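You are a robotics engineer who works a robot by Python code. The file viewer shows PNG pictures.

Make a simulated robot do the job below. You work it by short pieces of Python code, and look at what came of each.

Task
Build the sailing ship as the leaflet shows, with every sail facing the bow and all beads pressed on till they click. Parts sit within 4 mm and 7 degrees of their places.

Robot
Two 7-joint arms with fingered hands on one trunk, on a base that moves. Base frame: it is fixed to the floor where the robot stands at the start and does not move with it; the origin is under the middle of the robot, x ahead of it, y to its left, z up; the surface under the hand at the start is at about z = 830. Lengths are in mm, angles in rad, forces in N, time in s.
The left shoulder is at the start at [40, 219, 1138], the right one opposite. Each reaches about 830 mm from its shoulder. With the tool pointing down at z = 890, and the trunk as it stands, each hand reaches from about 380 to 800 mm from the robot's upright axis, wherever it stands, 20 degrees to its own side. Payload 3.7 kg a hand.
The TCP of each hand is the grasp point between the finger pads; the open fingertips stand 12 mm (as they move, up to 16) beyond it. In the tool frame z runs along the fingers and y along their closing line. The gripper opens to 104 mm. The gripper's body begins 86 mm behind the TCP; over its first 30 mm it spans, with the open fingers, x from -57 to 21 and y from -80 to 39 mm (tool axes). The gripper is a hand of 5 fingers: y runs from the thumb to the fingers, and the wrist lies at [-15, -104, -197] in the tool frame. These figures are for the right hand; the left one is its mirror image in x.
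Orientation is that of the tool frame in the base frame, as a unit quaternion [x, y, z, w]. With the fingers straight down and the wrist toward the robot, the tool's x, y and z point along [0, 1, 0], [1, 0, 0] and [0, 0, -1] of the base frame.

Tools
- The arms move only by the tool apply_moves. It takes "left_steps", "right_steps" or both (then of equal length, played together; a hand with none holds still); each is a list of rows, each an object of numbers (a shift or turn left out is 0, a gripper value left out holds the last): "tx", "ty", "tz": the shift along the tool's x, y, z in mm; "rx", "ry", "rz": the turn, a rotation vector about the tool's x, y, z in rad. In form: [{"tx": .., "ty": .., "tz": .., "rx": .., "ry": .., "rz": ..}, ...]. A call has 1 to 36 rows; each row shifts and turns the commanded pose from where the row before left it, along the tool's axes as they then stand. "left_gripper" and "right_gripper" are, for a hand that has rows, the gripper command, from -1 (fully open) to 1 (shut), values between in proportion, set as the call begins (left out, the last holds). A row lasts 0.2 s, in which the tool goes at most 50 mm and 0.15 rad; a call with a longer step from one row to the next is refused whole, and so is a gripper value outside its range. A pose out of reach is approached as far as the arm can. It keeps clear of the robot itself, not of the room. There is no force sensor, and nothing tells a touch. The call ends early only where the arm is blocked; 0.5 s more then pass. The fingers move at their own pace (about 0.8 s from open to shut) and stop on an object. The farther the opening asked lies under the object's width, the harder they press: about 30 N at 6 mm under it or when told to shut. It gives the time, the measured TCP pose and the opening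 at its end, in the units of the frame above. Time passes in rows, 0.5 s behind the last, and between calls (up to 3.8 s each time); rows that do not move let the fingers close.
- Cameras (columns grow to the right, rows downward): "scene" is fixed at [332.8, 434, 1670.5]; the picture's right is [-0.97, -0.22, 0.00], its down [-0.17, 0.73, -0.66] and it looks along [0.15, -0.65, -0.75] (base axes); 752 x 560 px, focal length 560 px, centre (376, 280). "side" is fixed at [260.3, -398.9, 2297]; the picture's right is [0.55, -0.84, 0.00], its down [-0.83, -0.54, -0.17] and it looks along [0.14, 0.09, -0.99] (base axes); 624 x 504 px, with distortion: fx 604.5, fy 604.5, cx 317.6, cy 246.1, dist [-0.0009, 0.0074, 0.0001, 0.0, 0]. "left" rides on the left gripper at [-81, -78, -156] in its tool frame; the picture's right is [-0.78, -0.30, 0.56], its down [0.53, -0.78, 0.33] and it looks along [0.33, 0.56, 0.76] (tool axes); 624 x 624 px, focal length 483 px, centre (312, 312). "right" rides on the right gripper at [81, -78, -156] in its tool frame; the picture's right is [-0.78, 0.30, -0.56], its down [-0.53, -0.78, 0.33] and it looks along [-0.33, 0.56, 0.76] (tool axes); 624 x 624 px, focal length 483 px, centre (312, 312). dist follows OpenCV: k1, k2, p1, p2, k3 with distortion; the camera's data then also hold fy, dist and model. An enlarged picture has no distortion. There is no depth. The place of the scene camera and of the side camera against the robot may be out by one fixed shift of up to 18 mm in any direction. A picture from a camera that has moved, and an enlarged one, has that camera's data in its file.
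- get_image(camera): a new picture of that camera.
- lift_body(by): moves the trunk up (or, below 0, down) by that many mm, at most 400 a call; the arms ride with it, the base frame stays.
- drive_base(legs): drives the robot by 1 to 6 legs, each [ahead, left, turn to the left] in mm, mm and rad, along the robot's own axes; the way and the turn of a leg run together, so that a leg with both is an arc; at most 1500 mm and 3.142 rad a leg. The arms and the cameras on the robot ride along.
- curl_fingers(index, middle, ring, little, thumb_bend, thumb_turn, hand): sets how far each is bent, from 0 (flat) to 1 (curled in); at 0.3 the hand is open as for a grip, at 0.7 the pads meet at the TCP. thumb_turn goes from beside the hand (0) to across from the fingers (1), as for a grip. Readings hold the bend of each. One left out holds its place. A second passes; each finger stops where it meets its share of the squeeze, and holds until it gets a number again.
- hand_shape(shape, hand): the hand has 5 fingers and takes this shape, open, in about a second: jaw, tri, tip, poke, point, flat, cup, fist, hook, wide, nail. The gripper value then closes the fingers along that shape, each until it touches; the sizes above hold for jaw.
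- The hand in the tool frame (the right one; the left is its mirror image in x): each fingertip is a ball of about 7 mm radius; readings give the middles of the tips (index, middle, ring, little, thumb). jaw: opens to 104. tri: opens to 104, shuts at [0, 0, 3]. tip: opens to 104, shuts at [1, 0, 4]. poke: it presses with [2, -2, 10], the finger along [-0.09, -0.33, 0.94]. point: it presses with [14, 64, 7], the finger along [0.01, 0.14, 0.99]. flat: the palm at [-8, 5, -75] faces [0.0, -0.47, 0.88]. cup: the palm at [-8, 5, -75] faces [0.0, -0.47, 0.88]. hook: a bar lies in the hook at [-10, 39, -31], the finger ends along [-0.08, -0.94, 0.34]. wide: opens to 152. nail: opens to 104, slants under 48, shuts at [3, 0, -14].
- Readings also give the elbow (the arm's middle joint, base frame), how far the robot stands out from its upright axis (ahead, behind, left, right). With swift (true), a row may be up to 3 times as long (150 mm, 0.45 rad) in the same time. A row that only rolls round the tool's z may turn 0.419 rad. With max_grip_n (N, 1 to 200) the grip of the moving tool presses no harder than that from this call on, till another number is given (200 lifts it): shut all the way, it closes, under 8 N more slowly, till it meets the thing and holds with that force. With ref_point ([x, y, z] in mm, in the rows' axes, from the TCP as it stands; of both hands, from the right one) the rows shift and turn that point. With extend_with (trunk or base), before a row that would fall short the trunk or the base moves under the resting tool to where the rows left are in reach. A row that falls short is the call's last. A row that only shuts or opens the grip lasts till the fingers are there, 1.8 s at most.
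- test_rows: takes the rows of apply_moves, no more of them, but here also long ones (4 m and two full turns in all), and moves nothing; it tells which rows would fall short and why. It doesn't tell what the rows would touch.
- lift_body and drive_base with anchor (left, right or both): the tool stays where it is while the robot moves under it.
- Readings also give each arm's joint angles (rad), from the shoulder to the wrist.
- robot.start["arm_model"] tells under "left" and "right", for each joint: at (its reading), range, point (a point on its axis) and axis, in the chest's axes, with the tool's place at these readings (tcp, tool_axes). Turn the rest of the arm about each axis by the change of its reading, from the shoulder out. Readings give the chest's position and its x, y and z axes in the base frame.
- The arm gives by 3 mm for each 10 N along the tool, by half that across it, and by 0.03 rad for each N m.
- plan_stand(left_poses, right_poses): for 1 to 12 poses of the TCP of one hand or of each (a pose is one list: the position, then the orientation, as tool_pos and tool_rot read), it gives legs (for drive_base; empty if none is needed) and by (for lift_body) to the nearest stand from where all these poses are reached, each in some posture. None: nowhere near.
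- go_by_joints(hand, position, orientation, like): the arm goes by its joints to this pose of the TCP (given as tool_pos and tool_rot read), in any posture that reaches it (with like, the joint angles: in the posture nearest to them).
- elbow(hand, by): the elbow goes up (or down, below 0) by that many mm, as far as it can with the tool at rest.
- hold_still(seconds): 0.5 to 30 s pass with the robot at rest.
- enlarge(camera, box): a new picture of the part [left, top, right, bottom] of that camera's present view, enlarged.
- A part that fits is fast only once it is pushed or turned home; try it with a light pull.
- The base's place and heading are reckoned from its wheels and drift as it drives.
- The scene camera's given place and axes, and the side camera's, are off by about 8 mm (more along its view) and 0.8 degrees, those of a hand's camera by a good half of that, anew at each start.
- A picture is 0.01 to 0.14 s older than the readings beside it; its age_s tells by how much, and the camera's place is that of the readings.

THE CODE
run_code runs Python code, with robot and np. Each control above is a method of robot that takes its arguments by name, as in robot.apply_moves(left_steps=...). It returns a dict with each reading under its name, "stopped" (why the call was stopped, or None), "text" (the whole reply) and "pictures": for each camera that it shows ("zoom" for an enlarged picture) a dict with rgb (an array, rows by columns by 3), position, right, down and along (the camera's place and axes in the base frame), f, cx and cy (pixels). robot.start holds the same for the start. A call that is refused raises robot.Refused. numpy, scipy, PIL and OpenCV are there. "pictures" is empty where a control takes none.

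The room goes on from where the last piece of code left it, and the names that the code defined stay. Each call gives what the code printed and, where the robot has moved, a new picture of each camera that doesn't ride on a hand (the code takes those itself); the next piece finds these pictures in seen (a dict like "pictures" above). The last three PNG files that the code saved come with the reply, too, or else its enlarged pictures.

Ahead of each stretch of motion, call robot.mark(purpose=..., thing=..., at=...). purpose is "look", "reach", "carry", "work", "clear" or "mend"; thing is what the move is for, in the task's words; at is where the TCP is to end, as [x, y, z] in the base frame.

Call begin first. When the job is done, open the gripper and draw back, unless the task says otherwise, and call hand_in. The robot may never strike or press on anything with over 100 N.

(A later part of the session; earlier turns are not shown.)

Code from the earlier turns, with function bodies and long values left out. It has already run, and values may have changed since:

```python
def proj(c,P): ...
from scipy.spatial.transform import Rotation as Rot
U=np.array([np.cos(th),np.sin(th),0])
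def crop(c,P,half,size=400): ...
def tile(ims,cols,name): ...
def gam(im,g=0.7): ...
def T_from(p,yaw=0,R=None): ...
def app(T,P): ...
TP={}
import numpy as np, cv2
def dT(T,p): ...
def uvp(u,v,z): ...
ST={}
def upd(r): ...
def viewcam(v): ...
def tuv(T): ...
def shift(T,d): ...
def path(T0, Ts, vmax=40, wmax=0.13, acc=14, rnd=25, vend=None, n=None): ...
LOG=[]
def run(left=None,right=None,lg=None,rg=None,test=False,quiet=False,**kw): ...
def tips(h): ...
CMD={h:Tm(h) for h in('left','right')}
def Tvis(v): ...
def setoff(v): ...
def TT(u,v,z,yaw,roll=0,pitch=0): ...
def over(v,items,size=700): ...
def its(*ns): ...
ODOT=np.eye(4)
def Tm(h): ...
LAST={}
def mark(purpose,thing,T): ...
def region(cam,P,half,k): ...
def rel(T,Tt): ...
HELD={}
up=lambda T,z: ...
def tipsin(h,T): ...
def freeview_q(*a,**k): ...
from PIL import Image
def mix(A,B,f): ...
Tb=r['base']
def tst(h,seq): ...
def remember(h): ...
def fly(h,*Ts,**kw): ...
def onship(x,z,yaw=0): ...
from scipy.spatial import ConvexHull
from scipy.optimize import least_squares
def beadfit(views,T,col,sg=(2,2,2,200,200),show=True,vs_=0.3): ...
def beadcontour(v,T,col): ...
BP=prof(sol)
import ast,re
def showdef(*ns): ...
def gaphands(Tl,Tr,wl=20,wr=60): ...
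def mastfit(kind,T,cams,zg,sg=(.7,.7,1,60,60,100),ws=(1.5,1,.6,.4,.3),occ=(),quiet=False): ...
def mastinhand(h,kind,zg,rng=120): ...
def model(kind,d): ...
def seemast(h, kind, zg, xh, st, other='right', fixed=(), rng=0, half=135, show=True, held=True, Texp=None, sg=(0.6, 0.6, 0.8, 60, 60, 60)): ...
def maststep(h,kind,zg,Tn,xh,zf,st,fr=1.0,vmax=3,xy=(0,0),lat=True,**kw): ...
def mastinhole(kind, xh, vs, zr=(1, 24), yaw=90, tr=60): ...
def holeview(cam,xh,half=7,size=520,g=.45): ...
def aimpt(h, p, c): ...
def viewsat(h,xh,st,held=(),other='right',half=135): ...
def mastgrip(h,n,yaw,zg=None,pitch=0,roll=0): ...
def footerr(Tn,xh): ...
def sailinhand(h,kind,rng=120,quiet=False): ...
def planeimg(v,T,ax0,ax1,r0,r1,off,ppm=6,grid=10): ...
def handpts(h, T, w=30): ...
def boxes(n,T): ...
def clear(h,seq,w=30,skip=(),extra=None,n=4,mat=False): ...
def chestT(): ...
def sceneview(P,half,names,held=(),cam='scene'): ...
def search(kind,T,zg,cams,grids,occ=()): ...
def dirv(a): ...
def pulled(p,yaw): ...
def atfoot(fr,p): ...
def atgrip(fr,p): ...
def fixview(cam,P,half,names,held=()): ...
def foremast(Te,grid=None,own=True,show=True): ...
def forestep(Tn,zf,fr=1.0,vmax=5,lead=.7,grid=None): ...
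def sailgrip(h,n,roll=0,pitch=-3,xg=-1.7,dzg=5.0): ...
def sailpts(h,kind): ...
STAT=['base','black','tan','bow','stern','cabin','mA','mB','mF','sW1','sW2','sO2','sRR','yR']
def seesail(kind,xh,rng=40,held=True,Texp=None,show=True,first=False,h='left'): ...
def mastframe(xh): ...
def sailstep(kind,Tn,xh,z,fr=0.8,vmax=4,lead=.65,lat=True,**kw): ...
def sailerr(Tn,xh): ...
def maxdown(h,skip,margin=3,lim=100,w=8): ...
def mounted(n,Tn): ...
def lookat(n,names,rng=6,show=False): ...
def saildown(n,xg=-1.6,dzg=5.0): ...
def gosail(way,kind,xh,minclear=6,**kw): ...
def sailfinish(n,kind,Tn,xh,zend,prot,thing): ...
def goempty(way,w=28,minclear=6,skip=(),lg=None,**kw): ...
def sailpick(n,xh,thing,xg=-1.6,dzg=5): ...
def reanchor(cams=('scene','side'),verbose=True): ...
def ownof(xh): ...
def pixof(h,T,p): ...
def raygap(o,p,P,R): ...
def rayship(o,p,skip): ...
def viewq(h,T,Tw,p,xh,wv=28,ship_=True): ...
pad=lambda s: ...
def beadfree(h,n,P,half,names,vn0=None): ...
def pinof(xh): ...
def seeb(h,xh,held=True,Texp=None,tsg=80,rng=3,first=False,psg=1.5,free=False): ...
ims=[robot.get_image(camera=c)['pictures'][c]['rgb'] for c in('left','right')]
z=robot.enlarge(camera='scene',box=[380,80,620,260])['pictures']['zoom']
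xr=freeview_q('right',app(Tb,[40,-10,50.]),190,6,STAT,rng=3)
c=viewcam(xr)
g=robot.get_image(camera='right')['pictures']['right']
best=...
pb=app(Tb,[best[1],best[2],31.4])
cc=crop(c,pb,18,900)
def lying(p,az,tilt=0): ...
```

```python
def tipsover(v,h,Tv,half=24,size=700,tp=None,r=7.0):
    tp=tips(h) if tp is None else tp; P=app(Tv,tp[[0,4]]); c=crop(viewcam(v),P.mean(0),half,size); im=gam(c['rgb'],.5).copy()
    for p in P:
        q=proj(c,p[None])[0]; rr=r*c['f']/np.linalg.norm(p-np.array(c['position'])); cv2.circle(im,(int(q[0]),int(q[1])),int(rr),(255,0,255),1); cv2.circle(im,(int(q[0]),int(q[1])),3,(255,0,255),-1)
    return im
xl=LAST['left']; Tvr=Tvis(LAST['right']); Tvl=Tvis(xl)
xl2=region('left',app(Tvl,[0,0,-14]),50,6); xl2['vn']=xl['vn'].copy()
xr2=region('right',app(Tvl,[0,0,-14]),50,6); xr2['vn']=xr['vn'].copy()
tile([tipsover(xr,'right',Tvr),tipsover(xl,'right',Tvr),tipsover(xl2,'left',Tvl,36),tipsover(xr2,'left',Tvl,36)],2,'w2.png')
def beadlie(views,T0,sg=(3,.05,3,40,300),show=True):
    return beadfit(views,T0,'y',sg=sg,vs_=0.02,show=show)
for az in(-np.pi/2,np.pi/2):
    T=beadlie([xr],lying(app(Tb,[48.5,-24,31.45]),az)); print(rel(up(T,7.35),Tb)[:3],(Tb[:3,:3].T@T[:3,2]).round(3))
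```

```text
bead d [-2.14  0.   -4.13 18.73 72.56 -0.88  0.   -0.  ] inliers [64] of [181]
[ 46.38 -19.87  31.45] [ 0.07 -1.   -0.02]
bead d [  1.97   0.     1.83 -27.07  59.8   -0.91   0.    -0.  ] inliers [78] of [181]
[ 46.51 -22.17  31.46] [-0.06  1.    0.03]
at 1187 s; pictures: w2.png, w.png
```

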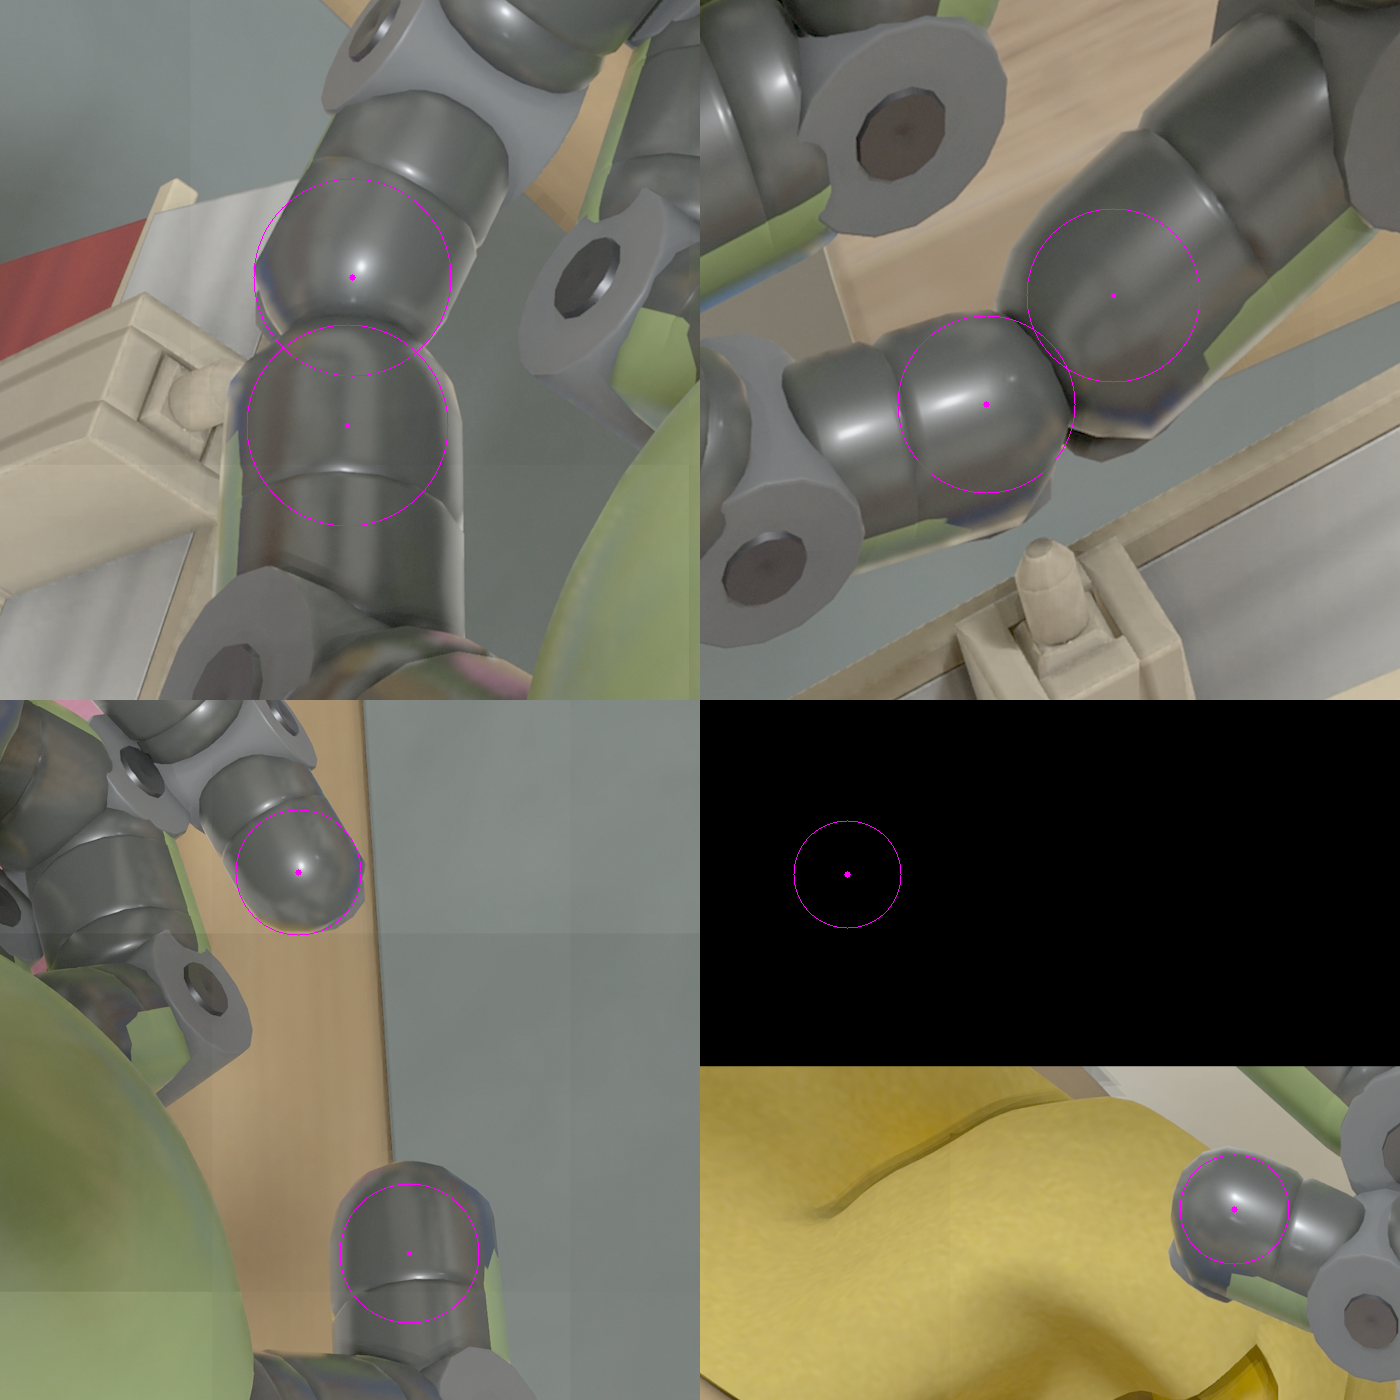

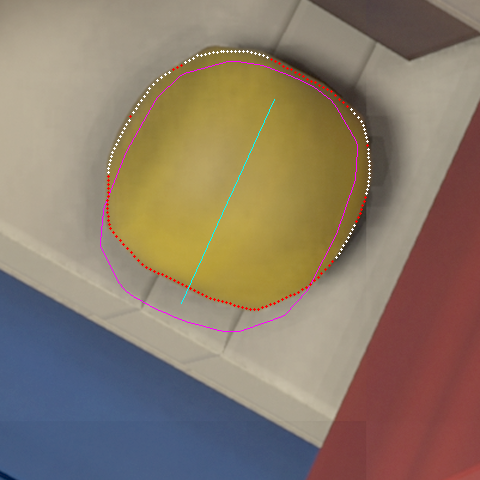

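```python
def beadfit2(views,T,sg,zc=7.35,show=True,vs_=0.02,fn='w.png',s0=(0.7,0.4,0.25)):
    C=[beadcontour(v,T,'y') for v in views]; Tc_=up(T,zc); n=len(C); S=np.r_[sg,0.05,[vs_]*(2*n)]
    def pose(x): return up(dT(Tc_,np.r_[x[:5],0]),-zc)
    def sil(x,i): return proj(C[i][0],app(pose(x),BP))+x[6+2*i:8+2*i]*15
    def dist(x): return [((p@E[:,:2].T+E[:,2]).max(1)+0.5)/15-0.05+x[5] for i,(c,p) in enumerate(C) for E in [ConvexHull(sil(x,i)).equations]]
    x=least_squares(lambda x:np.r_[np.concatenate(dist(x))/0.5,x/S],np.zeros(len(S)),x_scale=S,loss='soft_l1').x
    for s in s0:
        def f(x):
            d=np.concatenate(dist(x)); r=np.where(d>0,np.sqrt(np.log1p((d/(2*s))**2))*2,-np.sqrt((d/s)**2/(1+(d/s)**2)))*s/0.1/2.5
            return np.r_[r,x/S]
        r=least_squares(f,x,x_scale=S); x=r.x
    Tn=pose(x); D=dist(x); print('bead d',x.round(2),'cost',round(r.cost,1),'inliers',[int((np.abs(d)<.15).sum()) for d in D],'of',[len(d) for d in D])
    if show:
        ims=[]
        for i,((c,p),d) in enumerate(zip(C,D)):
            im=gam(c['rgb'],.6).copy(); q=sil(x,i); cv2.polylines(im,[np.int32(q[ConvexHull(q).vertices])],True,(255,0,255),1)
            for (a,b),e in zip(p,d): cv2.circle(im,(int(a),int(b)),1,(255,255,255) if abs(e)<.15 else (255,0,0),-1)
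            ax=proj(c,app(Tn,[[0,0,0],[0,0,14.]])); cv2.line(im,tuple(np.int32(ax[0])),tuple(np.int32(ax[1])),(0,255,255),1); cv2.circle(im,tuple(np.int32(ax[0])),4,(0,255,255),-1); ims.append(im)
        tile(ims,len(ims),fn)
    return Tn
for az,fn in((-np.pi/2,'w.png'),(np.pi/2,'w2.png')):
    T=beadfit2([xr],lying(app(Tb,[46.5,-20.5,31.45]),az),(3,.05,3,80,300),fn=fn); print(rel(up(T,7.35),Tb)[:3],(Tb[:3,:3].T@T[:3,2]).round(3))
print(TT(0,0,0,0,20,0)[:3,2]@U, ST.keys())
x=region('right',app(Tb,[40,-10,50.]),190,2)
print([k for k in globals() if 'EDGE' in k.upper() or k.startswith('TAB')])
```

```text
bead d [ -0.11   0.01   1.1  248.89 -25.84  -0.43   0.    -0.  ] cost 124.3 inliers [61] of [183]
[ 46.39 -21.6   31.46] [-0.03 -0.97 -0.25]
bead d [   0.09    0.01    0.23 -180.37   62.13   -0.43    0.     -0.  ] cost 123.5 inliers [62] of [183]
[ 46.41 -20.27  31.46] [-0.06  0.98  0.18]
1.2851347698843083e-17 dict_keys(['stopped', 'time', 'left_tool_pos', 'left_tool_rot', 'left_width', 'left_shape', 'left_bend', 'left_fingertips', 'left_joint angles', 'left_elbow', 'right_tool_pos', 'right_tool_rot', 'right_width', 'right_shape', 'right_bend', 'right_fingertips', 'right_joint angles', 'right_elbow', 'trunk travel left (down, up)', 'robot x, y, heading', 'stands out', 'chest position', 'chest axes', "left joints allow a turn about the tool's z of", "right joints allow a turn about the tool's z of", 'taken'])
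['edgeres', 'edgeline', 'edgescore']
at 1187 s; pictures: w.png, w2.png
```

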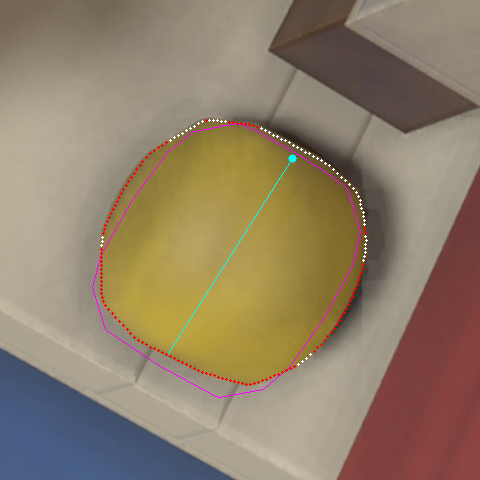

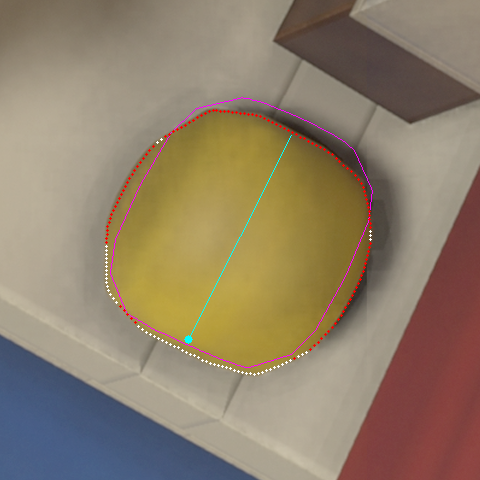

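```python
for az,fn in((0,'w.png'),(np.pi,'w2.png')):
    T=beadfit2([xr],lying(app(Tb,[46.4,-21,31.45]),az),(3,.05,3,80,300),fn=fn); print(rel(up(T,7.35),Tb)[:3],(Tb[:3,:3].T@T[:3,2]).round(3))
T=beadfit2([xr],onship(46.4,24)@T_from([0,-21,0]),(3,3,.05,10,10),show=False)
c=crop(viewcam(xr),app(Tb,[46.4,-21,31.45]),11,900); a=cv2.GaussianBlur(c['rgb'].astype(np.float32),(0,0),3); lo,hi=np.percentile(a[250:650,250:650,1],[1,99.5])
Image.fromarray(np.uint8(np.clip((a[...,1]-lo*.7)/(hi-lo*.7),0,1)*255)).save('w3.png')
```

```text
bead d [ 0.11 -0.    0.04 29.03 56.31  0.02 -0.    0.  ] cost 5.3 inliers [181] of [182]
[ 46.44 -20.89  31.45] [ 1.    0.06 -0.03]
bead d [ -0.1   -0.     0.01 -27.99  56.77   0.02  -0.     0.  ] cost 4.3 inliers [182] of [183]
[ 46.39 -20.9   31.45] [-1.   -0.06  0.03]
bead d [-0.01  0.02  0.01 20.23 11.99 -0.39  0.   -0.  ] cost 129.5 inliers [71] of [183]
at 1187 s; pictures: w.png, w2.png, w3.png
```

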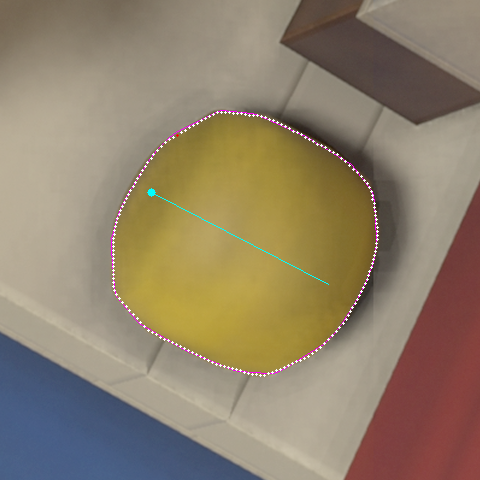

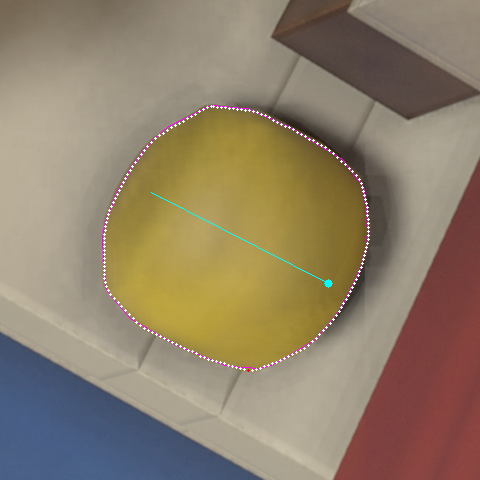

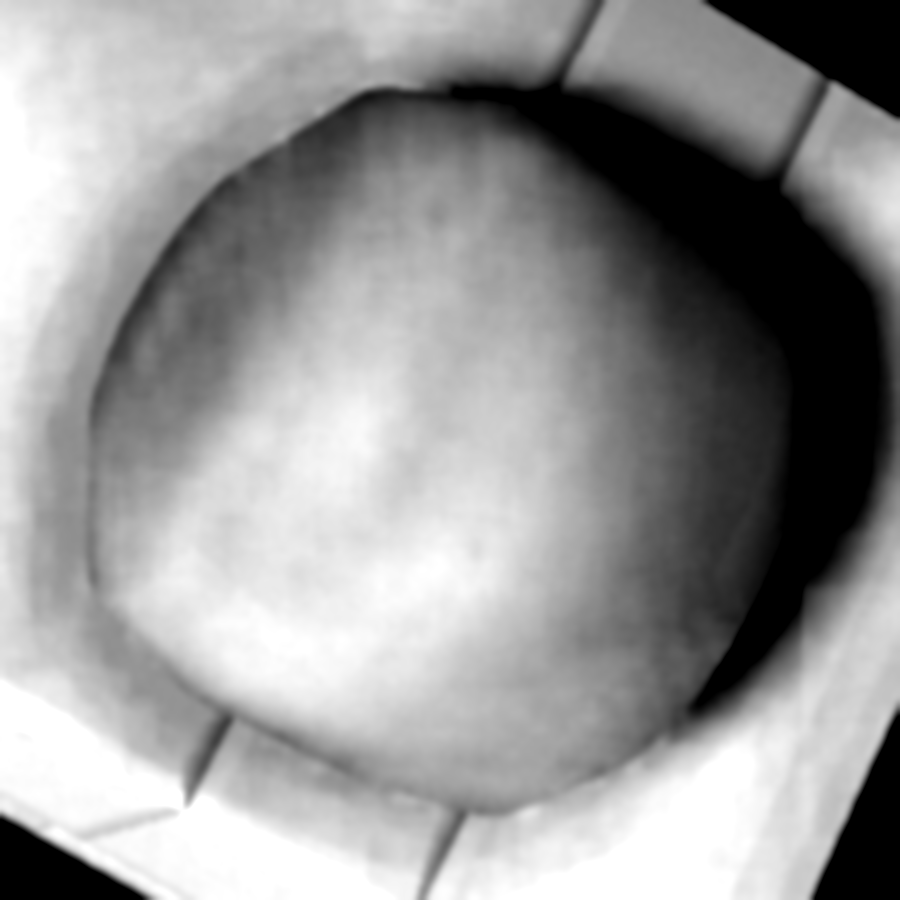

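```python
TP['yR']=T=beadfit2([xr],lying(app(Tb,[46.4,-21,31.45]),np.pi),(3,.05,3,80,300),show=False)
showdef('Tdown','tst')
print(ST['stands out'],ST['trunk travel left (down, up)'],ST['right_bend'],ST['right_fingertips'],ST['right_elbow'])
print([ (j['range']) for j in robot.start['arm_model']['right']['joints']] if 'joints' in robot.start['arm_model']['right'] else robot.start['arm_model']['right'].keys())
def strokepose(p,yaw,back,tip=(10,106,-19),pitch=0):
    T=TT(0,0,0,yaw)@T_from([0,0,0],R=Rot.from_euler('xy',[-back,pitch],degrees=True).as_matrix()); T[:3,3]=app(Tb,p)-T[:3,:3]@np.array(tip,float); return T
for yaw,back in((-8.5,22),(0,22),(-15,22),(-8.5,10)):
    T=strokepose([46.4,-15,44.2],yaw,back); print(yaw,back,tuv(T),(T[:3,2]@U).round(2)); 
    sq=fly('right',shift(CMD['right'],uvp(-90,0,10)),shift(T,uvp(-45,0,45)),T,shift(T,uvp(-28,0,0))); tst('right',sq)
```

```text
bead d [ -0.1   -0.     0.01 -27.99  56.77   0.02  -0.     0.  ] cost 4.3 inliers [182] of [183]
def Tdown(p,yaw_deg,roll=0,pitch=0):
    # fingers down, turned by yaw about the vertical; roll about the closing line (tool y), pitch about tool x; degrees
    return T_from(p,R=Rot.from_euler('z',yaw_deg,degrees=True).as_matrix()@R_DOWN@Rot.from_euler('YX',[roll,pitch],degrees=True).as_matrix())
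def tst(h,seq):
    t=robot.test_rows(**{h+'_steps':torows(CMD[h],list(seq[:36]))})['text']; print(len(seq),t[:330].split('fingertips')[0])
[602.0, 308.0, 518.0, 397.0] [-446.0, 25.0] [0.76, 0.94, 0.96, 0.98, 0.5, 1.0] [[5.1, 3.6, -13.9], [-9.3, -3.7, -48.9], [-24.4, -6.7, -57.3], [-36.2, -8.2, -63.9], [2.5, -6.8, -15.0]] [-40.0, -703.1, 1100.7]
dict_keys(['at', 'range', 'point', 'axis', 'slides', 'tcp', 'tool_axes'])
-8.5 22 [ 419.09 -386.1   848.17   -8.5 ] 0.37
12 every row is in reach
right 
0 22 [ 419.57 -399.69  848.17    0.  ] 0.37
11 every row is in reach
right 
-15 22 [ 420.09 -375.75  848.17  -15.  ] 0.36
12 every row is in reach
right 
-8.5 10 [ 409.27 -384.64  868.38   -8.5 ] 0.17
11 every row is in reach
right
at 1187 s; pictures: scene, side
```

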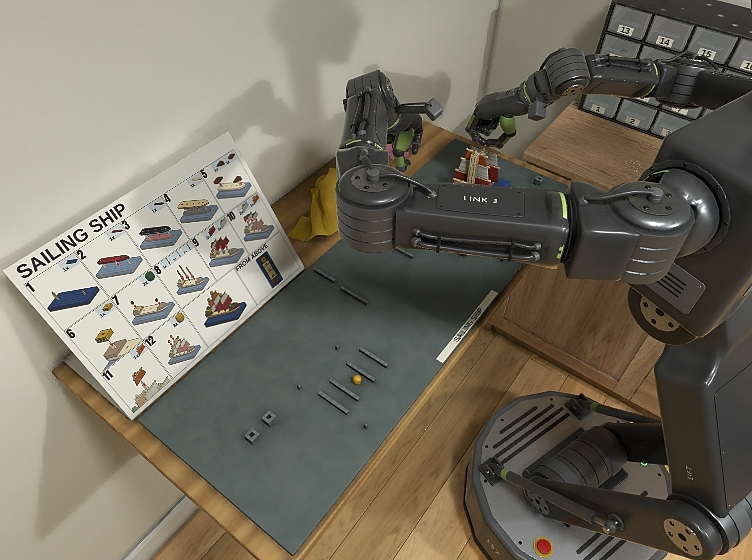

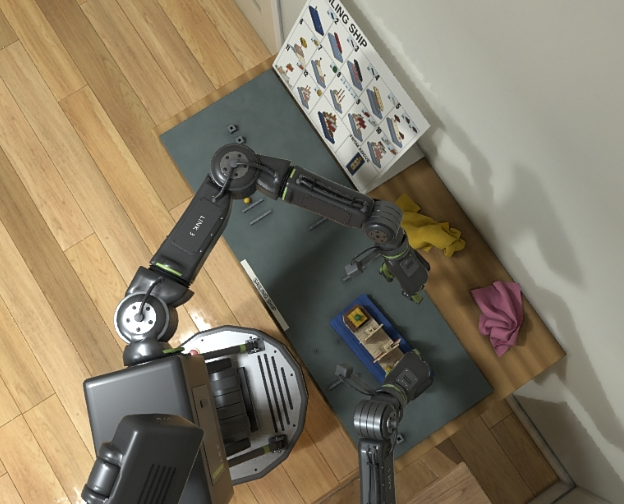

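```python
def topmap(c,x0,x1,y0,y1,z=-24,s=4):
    X,Y=np.meshgrid(np.arange(x0,x1,1/s),np.arange(y1,y0,-1/s)); P=app(Tb,np.c_[X.ravel(),Y.ravel(),np.full(X.size,z)]); q=proj(c,P).reshape(*X.shape,2).astype(np.float32)
    im=gam(cv2.remap(c['rgb'],q[...,0],q[...,1],cv2.INTER_LINEAR),.55).copy()
    for x_ in range(int(np.ceil(x0/20)*20),int(x1),20): cv2.line(im,(int((x_-x0)*s),0),(int((x_-x0)*s),im.shape[0]),(255,255,0) if x_%100==0 else (150,150,150),1); cv2.putText(im,str(x_),(int((x_-x0)*s)+2,12),0,.4,(255,255,255))
    for y_ in range(int(np.ceil(y0/20)*20),int(y1),20): cv2.line(im,(0,int((y1-y_)*s)),(im.shape[1],int((y1-y_)*s)),(255,255,0) if y_%100==0 else (150,150,150),1); cv2.putText(im,str(y_),(2,int((y1-y_)*s)-2),0,.4,(255,255,255))
    return im
vs_=region('side',app(Tb,[40,-80,-24.]),190,4); vs_['vn']=np.zeros(6)
xl3=region('left',app(Tb,[60,-100,-24.]),170,3); xl3['vn']=xl['vn'].copy()
Image.fromarray(topmap(viewcam(vs_),-140,220,-220,70)).save('w.png'); Image.fromarray(topmap(viewcam(xl3),-60,220,-220,20)).save('w2.png')
```

```text
at 1187 s; pictures: w.png, w2.png
```

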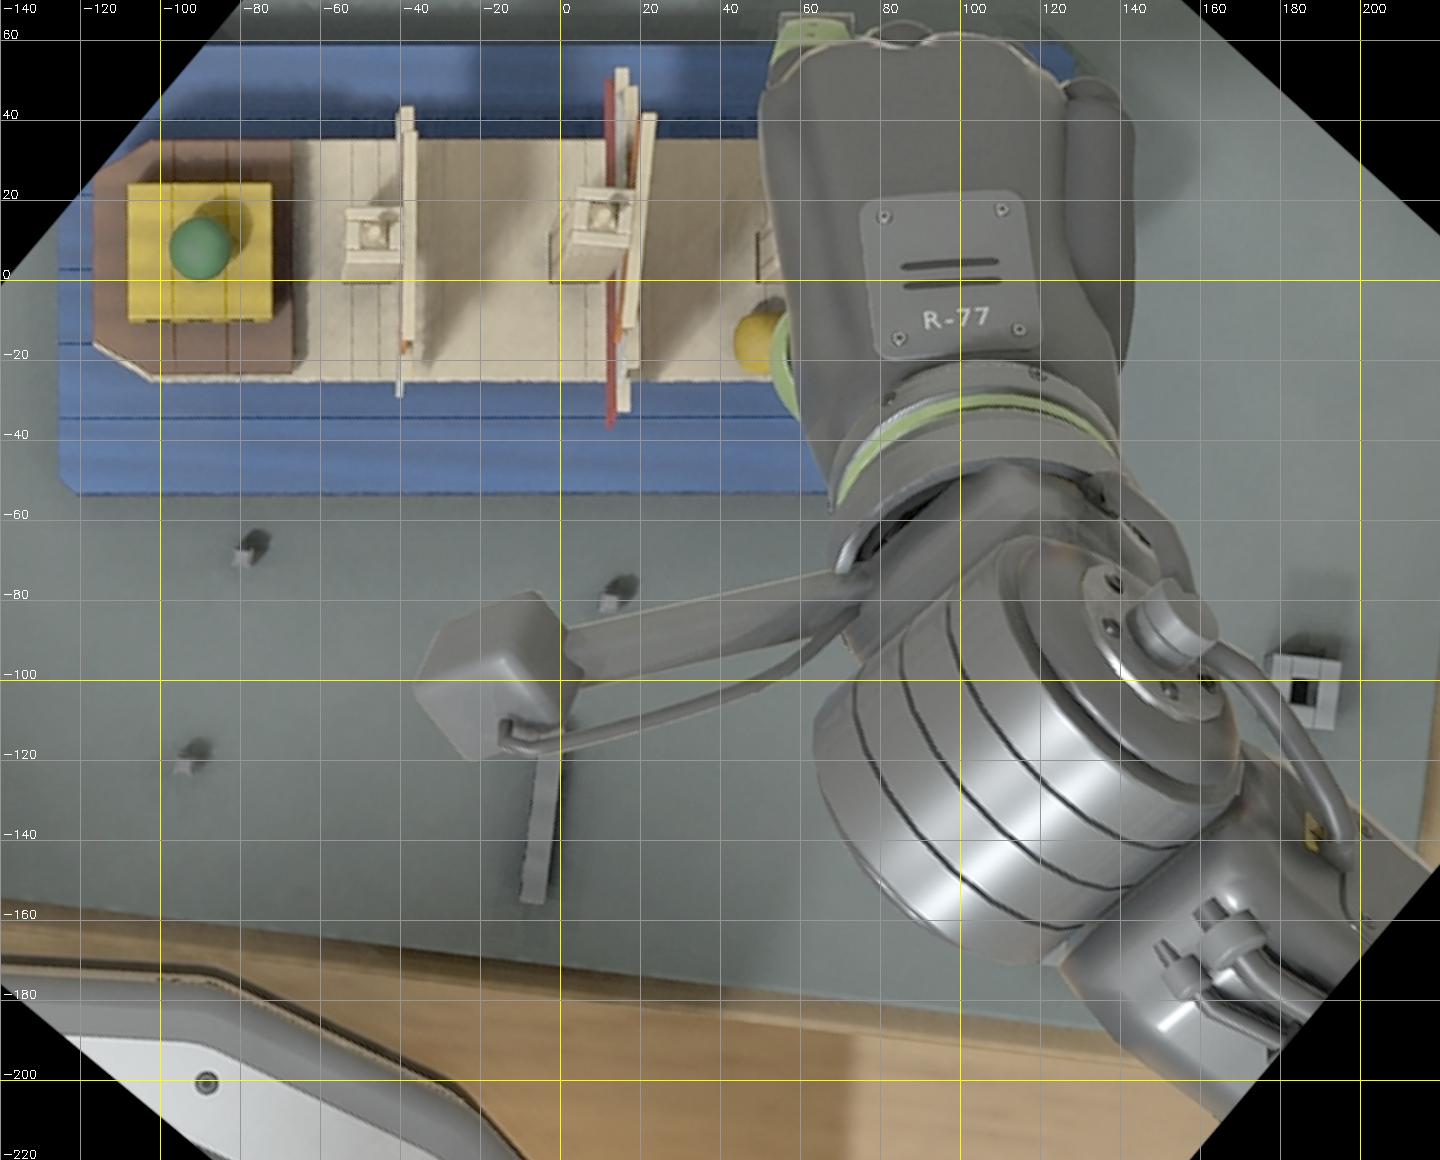

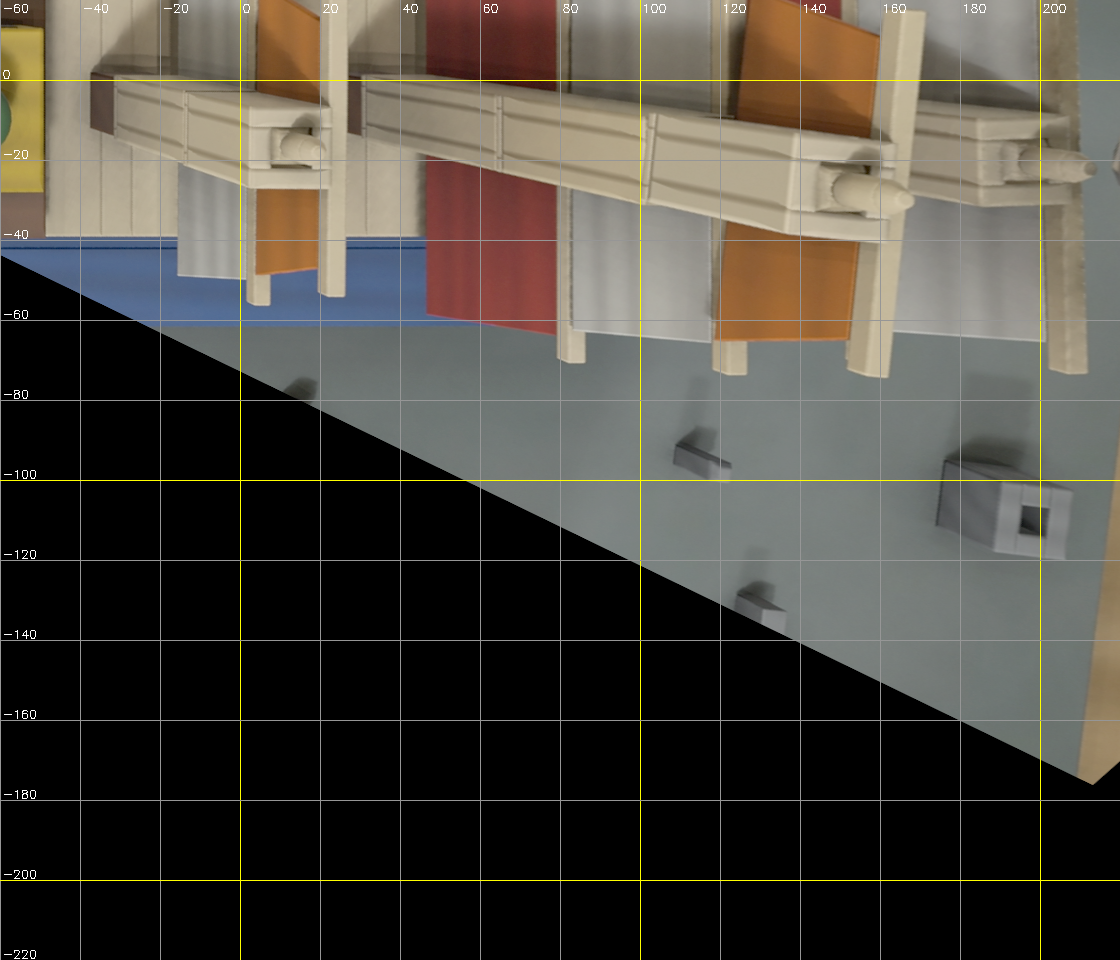

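```python
Tst=strokepose([46.4,-15,44.2],-8.5,22); Tpre=shift(Tst,uvp(-42,-2,36))
T0_=Tvis(LAST['right']); way=[shift(T0_,uvp(-35,0,12)),shift(mix(T0_,Tpre,.55),uvp(-35,0,45)),Tpre]; kw=dict(vmax=32,wmax=.12,acc=8,vend=5,rnd=18)
sq=path(T0_,way,**kw); clear('right',sq[1:],w=0,mat=True); print(min(gaphands(Tm('left'),a,28,0) for a in sq))
seq=fly('right',*way,**kw); tst('right',seq)
mark('mend','yellow bead',Tpre)
run(right=seq)
r=upd(robot.curl_fingers(index=0.0,middle=0.6,ring=0.6,little=0.6,hand='right')); print(ST['right_bend'],ST['right_fingertips'],ST['right_joint angles'])
xr=freeview_q('right',app(Tb,[30,-30,30.]),230,3,STAT,rng=5); LAST['right']=xr; setoff(xr); remember('right'); print(xr['vn'].round(2),tipsin('right',Tb).round(1))
Image.fromarray(over(xr,its(*STAT,'yR'),900)).save('w.png')
z=robot.enlarge(camera='scene',box=[420,110,600,290])['pictures']['zoom']; Image.fromarray(z['rgb']).save('w2.png')
```

```text
clear [((17.9, 0, 2), 'mF'), ((23.8, 0, 8), 'sW1'), ((26.8, 0, 2), 'sOL'), ((31.5, 0, 2), 'mA')]
93.2
12 every row is in reach
right 
right t 1190.0 rows 12 cmd [ 376.47 -388.24  880.85   -8.73] dev [-2.36 -0.2   2.85  0.69  3.22  7.94] w 0.0
[0.72, 0.95, 0.97, 0.99, 1.0, 1.0] [[5.5, 12.4, -7.1], [-9.1, -3.6, -51.7], [-25.8, -5.2, -59.4], [-37.1, -6.3, -65.5], [3.1, -4.9, -17.8]] [0.754, 0.55, -1.641, 2.358, -0.309, -1.649, 1.457]
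[ 0.78  0.86  1.4   0.88 -0.08 -0.01] [[  25.7 -139.5   33.6]
 [  31.9 -173.6   69.1]
 [  47.  -182.    75.7]
 [  57.1 -188.    80.9]
 [  23.  -159.5   37.1]]
at 1191 s; pictures: scene, side, w.png, w2.png
```

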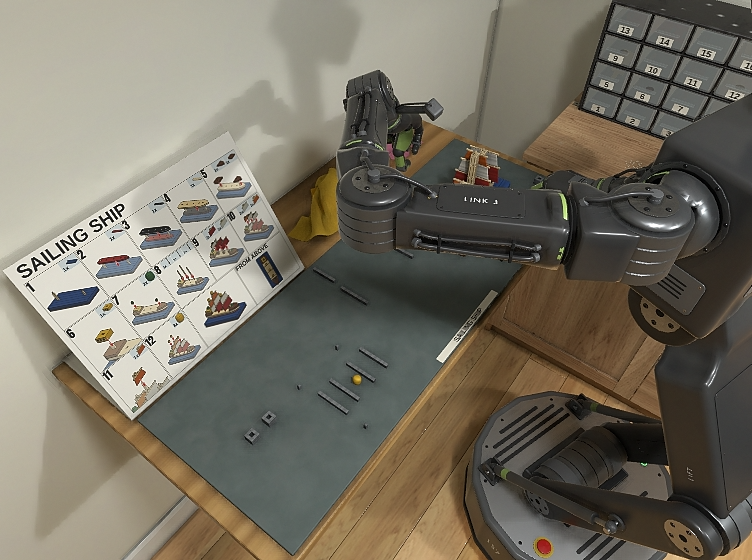

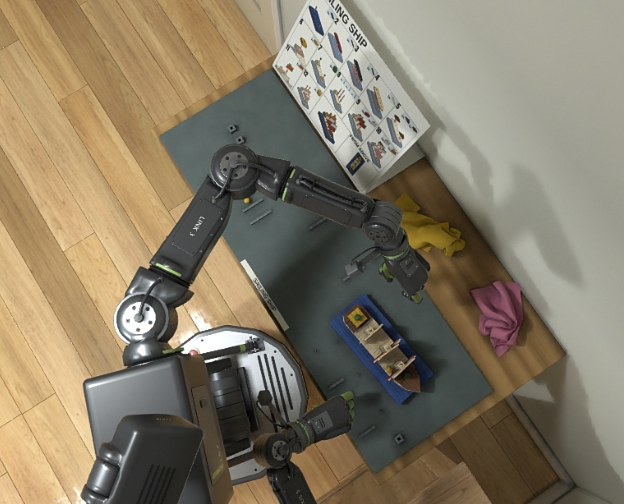

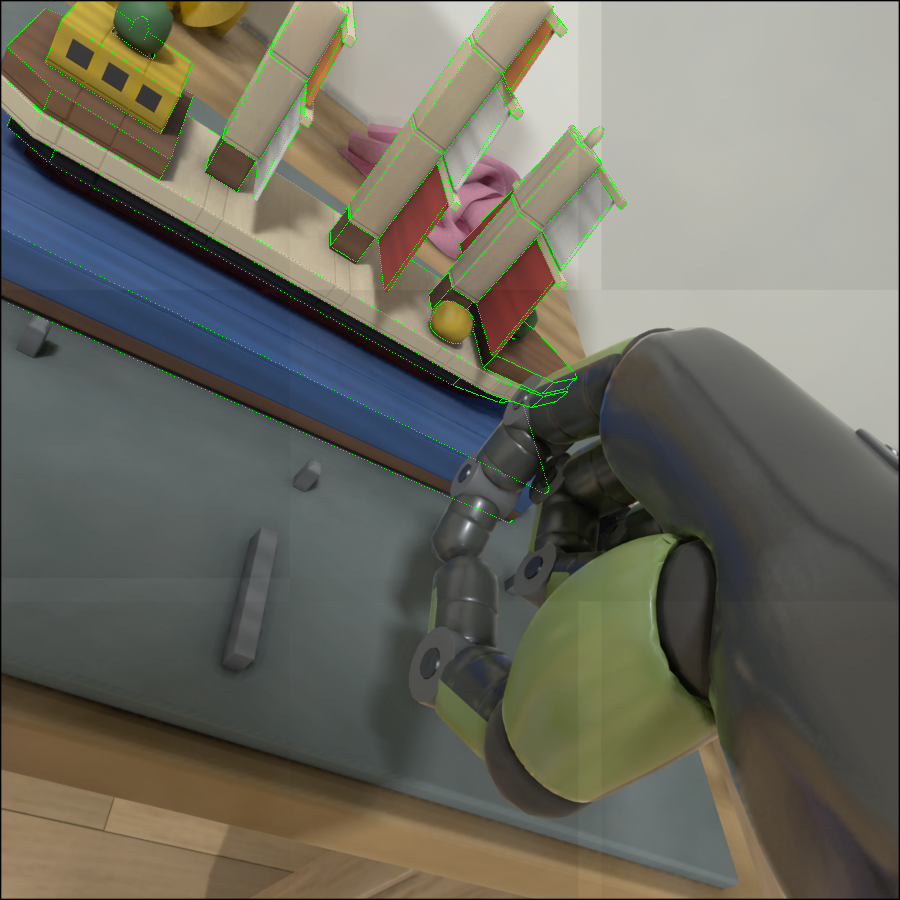

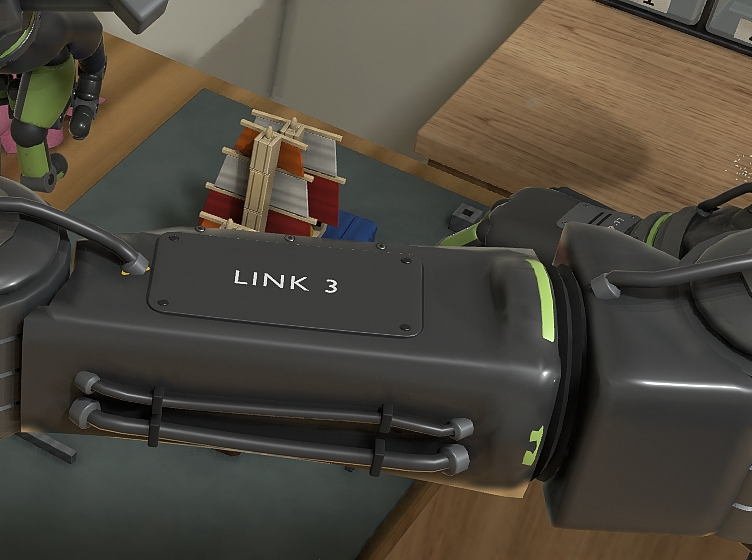

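```python
print(r['text'][:1500]); g=robot.get_image(camera='right'); print({k:g[k] for k in g if 'right' in k and ('bend' in k or 'tips' in k or 'shape' in k)}, g.get('time'))
```

```text
time: 1191.2
left_tool_pos: [461.2, -469.6, 990.5]
left_tool_rot: [0.994, -0.082, -0.07, -0.007]
left_width: 29.4
left_shape: nail
left_bend: [0.71, 0.93, 0.95, 0.96, 0.5, 1.0]
left_fingertips: [[-2.4, 21.7, -14.2], [8.8, -3.8, -47.1], [25.7, -7.0, -56.4], [35.8, -7.2, -61.7], [-1.8, -23.1, -14.6]]
left_joint angles: [1.543, 0.874, -1.599, 1.52, 1.939, -0.967, -0.429]
left_elbow: [444.5, -87.4, 1204.1]
right_tool_pos: [188.3, -505.8, 883.9]
right_tool_rot: [0.858, 0.478, 0.092, 0.166]
right_width: 3.7
right_shape: fingers
right_bend: [0.72, 0.95, 0.97, 0.99, 1.0, 1.0]
right_fingertips: [[5.5, 12.4, -7.1], [-9.1, -3.6, -51.7], [-25.8, -5.2, -59.4], [-37.1, -6.3, -65.5], [3.1, -4.9, -17.8]]
right_joint angles: [0.754, 0.55, -1.641, 2.358, -0.309, -1.649, 1.457]
right_elbow: [-129.5, -669.8, 1003.4]
trunk travel left (down, up): [-446.0, 25.0]
robot x, y, heading: [-50.2, -243.7, -0.744]
stands out: [602.0, 310.0, 517.0, 429.0]
chest position: [-47.2, -245.1, 1207.5]
chest axes: [[0.7355, -0.6775, -0.0022], [0.6775, 0.7355, -0.0007], [0.0021, -0.0009, 1.0]]
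{} None
at 1191 s; pictures: none, as the robot has not moved
```

```python
run(right=[CMD['right']]*2,max_grip_n=30); print(ST['right_shape'],ST['right_bend'],ST['right_fingertips'])
```

```text
right t 1192.1 rows 2 cmd [ 376.47 -388.24  880.85   -8.73] dev [-2.14 -0.43  2.95  0.69  3.22  7.94] w 42.1
fingers [0.38, 0.81, 0.83, 0.86, 0.6, 1.0] [[9.1, 51.9, -3.1], [-10.2, 5.7, -28.2], [-26.5, 2.2, -37.3], [-35.1, -3.4, -45.1], [3.1, -4.9, -17.8]]
at 1192 s; pictures: scene, side
```

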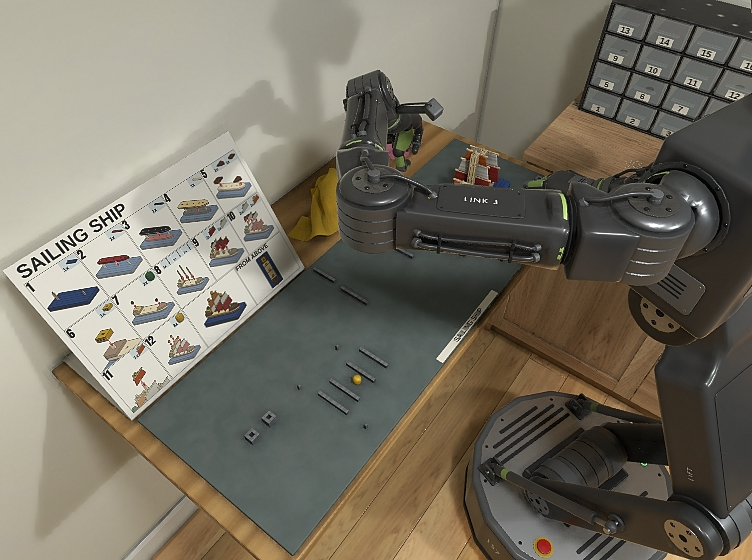

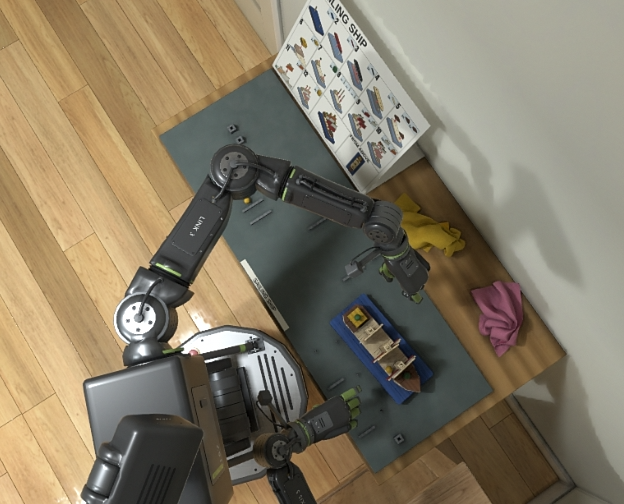

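```python
upd(robot.hold_still(seconds=1.2)); print(ST['right_shape'],ST['right_bend'],ST['right_fingertips'])
xr=freeview_q('right',app(Tb,[30,-30,30.]),230,3,STAT,rng=2,vn0=xr['vn']); LAST['right']=xr; setoff(xr); print(tipsin('right',Tb).round(1))
Image.fromarray(over(xr,its(*STAT,'yR'),900)).save('w.png')
vs_=region('side',app(Tb,[40,-100,20.]),130,6); vs_['vn']=np.zeros(6); Image.fromarray(topmap(viewcam(vs_),-30,140,-200,10,z=30,s=5)).save('w2.png')
```

```text
fingers [0.06, 0.73, 0.74, 0.75, 0.59, 1.0] [[10.2, 91.3, -20.2], [-11.8, 9.5, -8.3], [-26.3, 6.6, -16.0], [-36.8, 5.7, -27.7], [3.0, -1.4, -16.3]]
[[  38.4  -72.2   75.1]
 [  41.5 -147.    33.7]
 [  54.2 -156.    39.8]
 [  63.  -163.7   50.3]
 [  23.9 -155.9   37.1]]
at 1193 s; pictures: scene, side, w.png, w2.png
```

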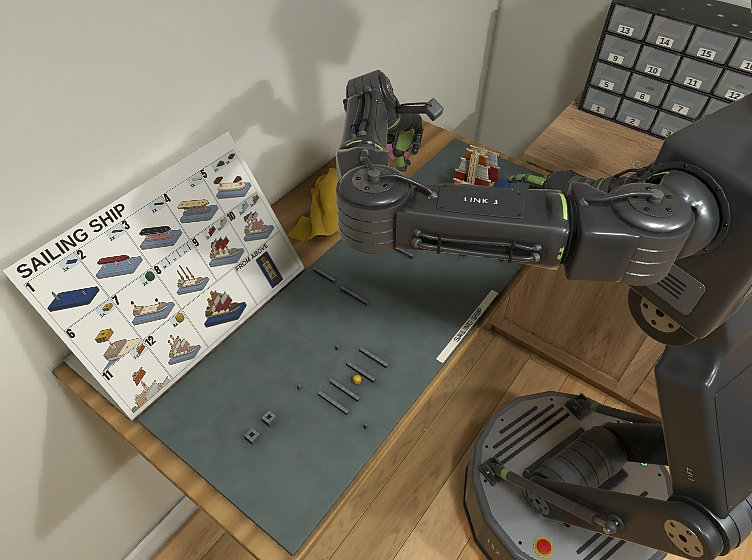

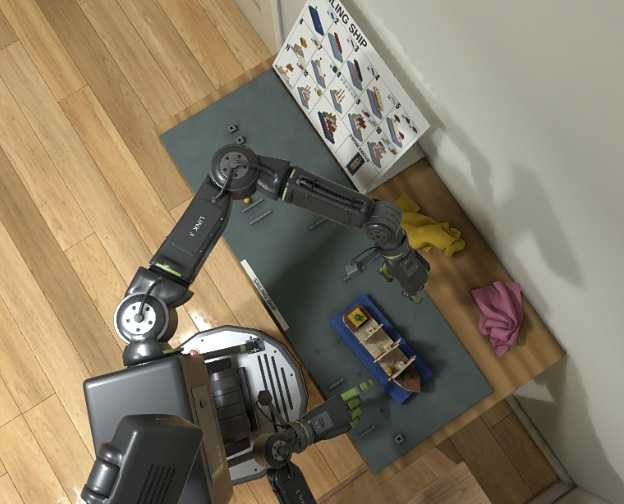

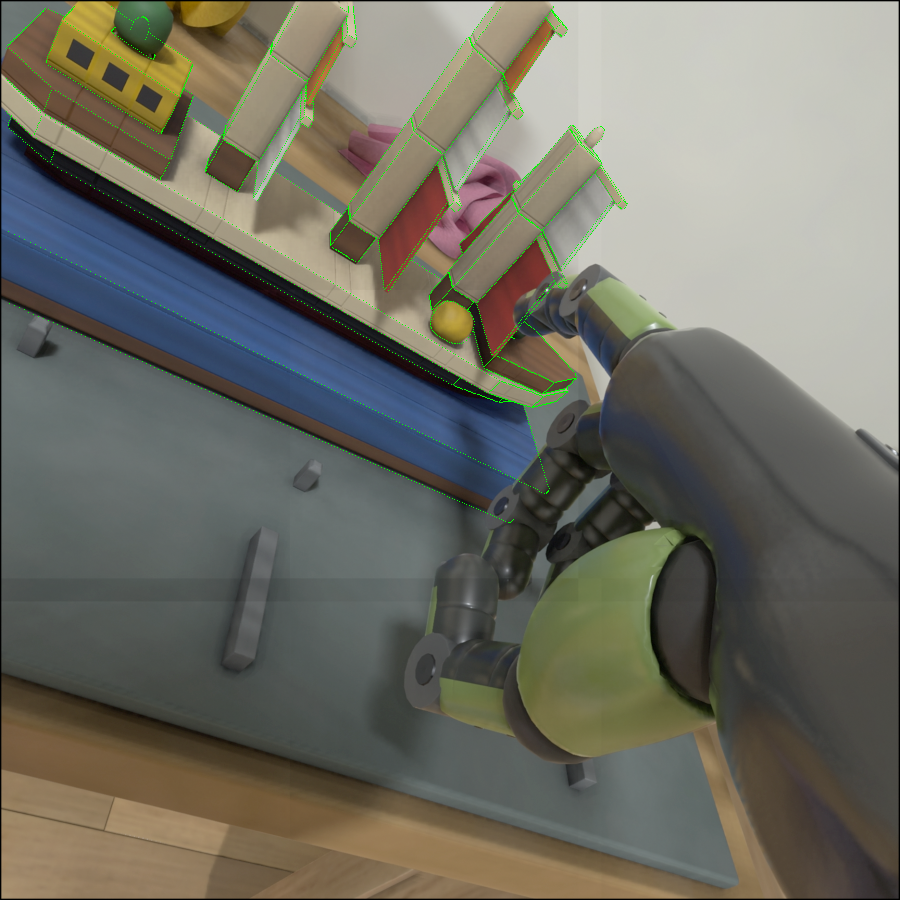

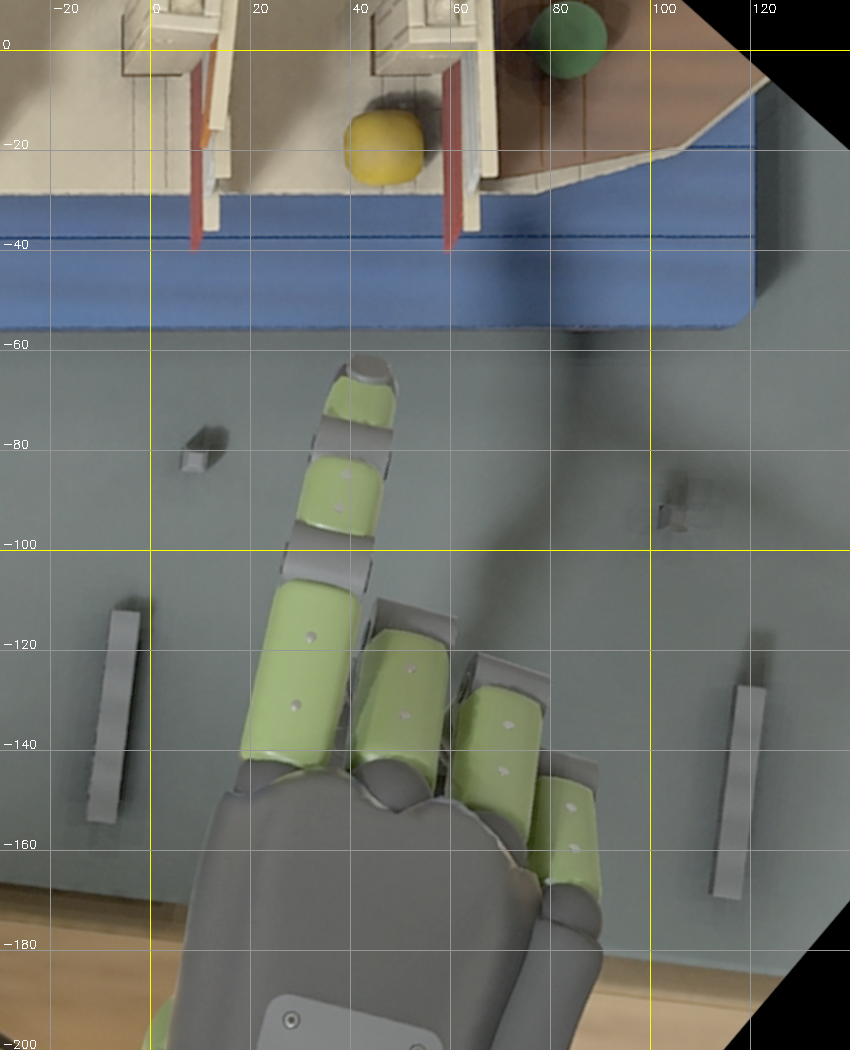

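```python
def tipsnow(h):
    t=robot.test_rows(**{h+'_steps':[{}]})['text']; a=np.array(eval(re.search(r'\(base frame\): (\[\[.*?\]\])',t).group(1)))
    return app(np.linalg.inv(np.linalg.inv(ODOT)@CMD[h]),a),app(np.linalg.inv(np.linalg.inv(ODOT)@Tm(h)),a)
for a in tipsnow('right'): print(a.round(1))
xr=freeview_q('right',app(Tb,[30,-30,30.]),230,3,STAT,rng=2,vn0=xr['vn']); Image.fromarray(over(xr,its('yR'),900)).save('w.png')
```

```text
[[  9.7  90.2 -23. ]
 [-12.1   9.4 -10.4]
 [-28.4   7.2 -18.9]
 [-38.4   4.5 -29.7]
 [  1.3  -2.8 -18.6]]
[[  9.8  91.  -19.8]
 [-11.5  10.1  -7. ]
 [-27.6   7.8 -15.5]
 [-37.7   4.9 -26.3]
 [  2.1  -2.1 -15. ]]
at 1193 s; pictures: scene, side, w.png
```

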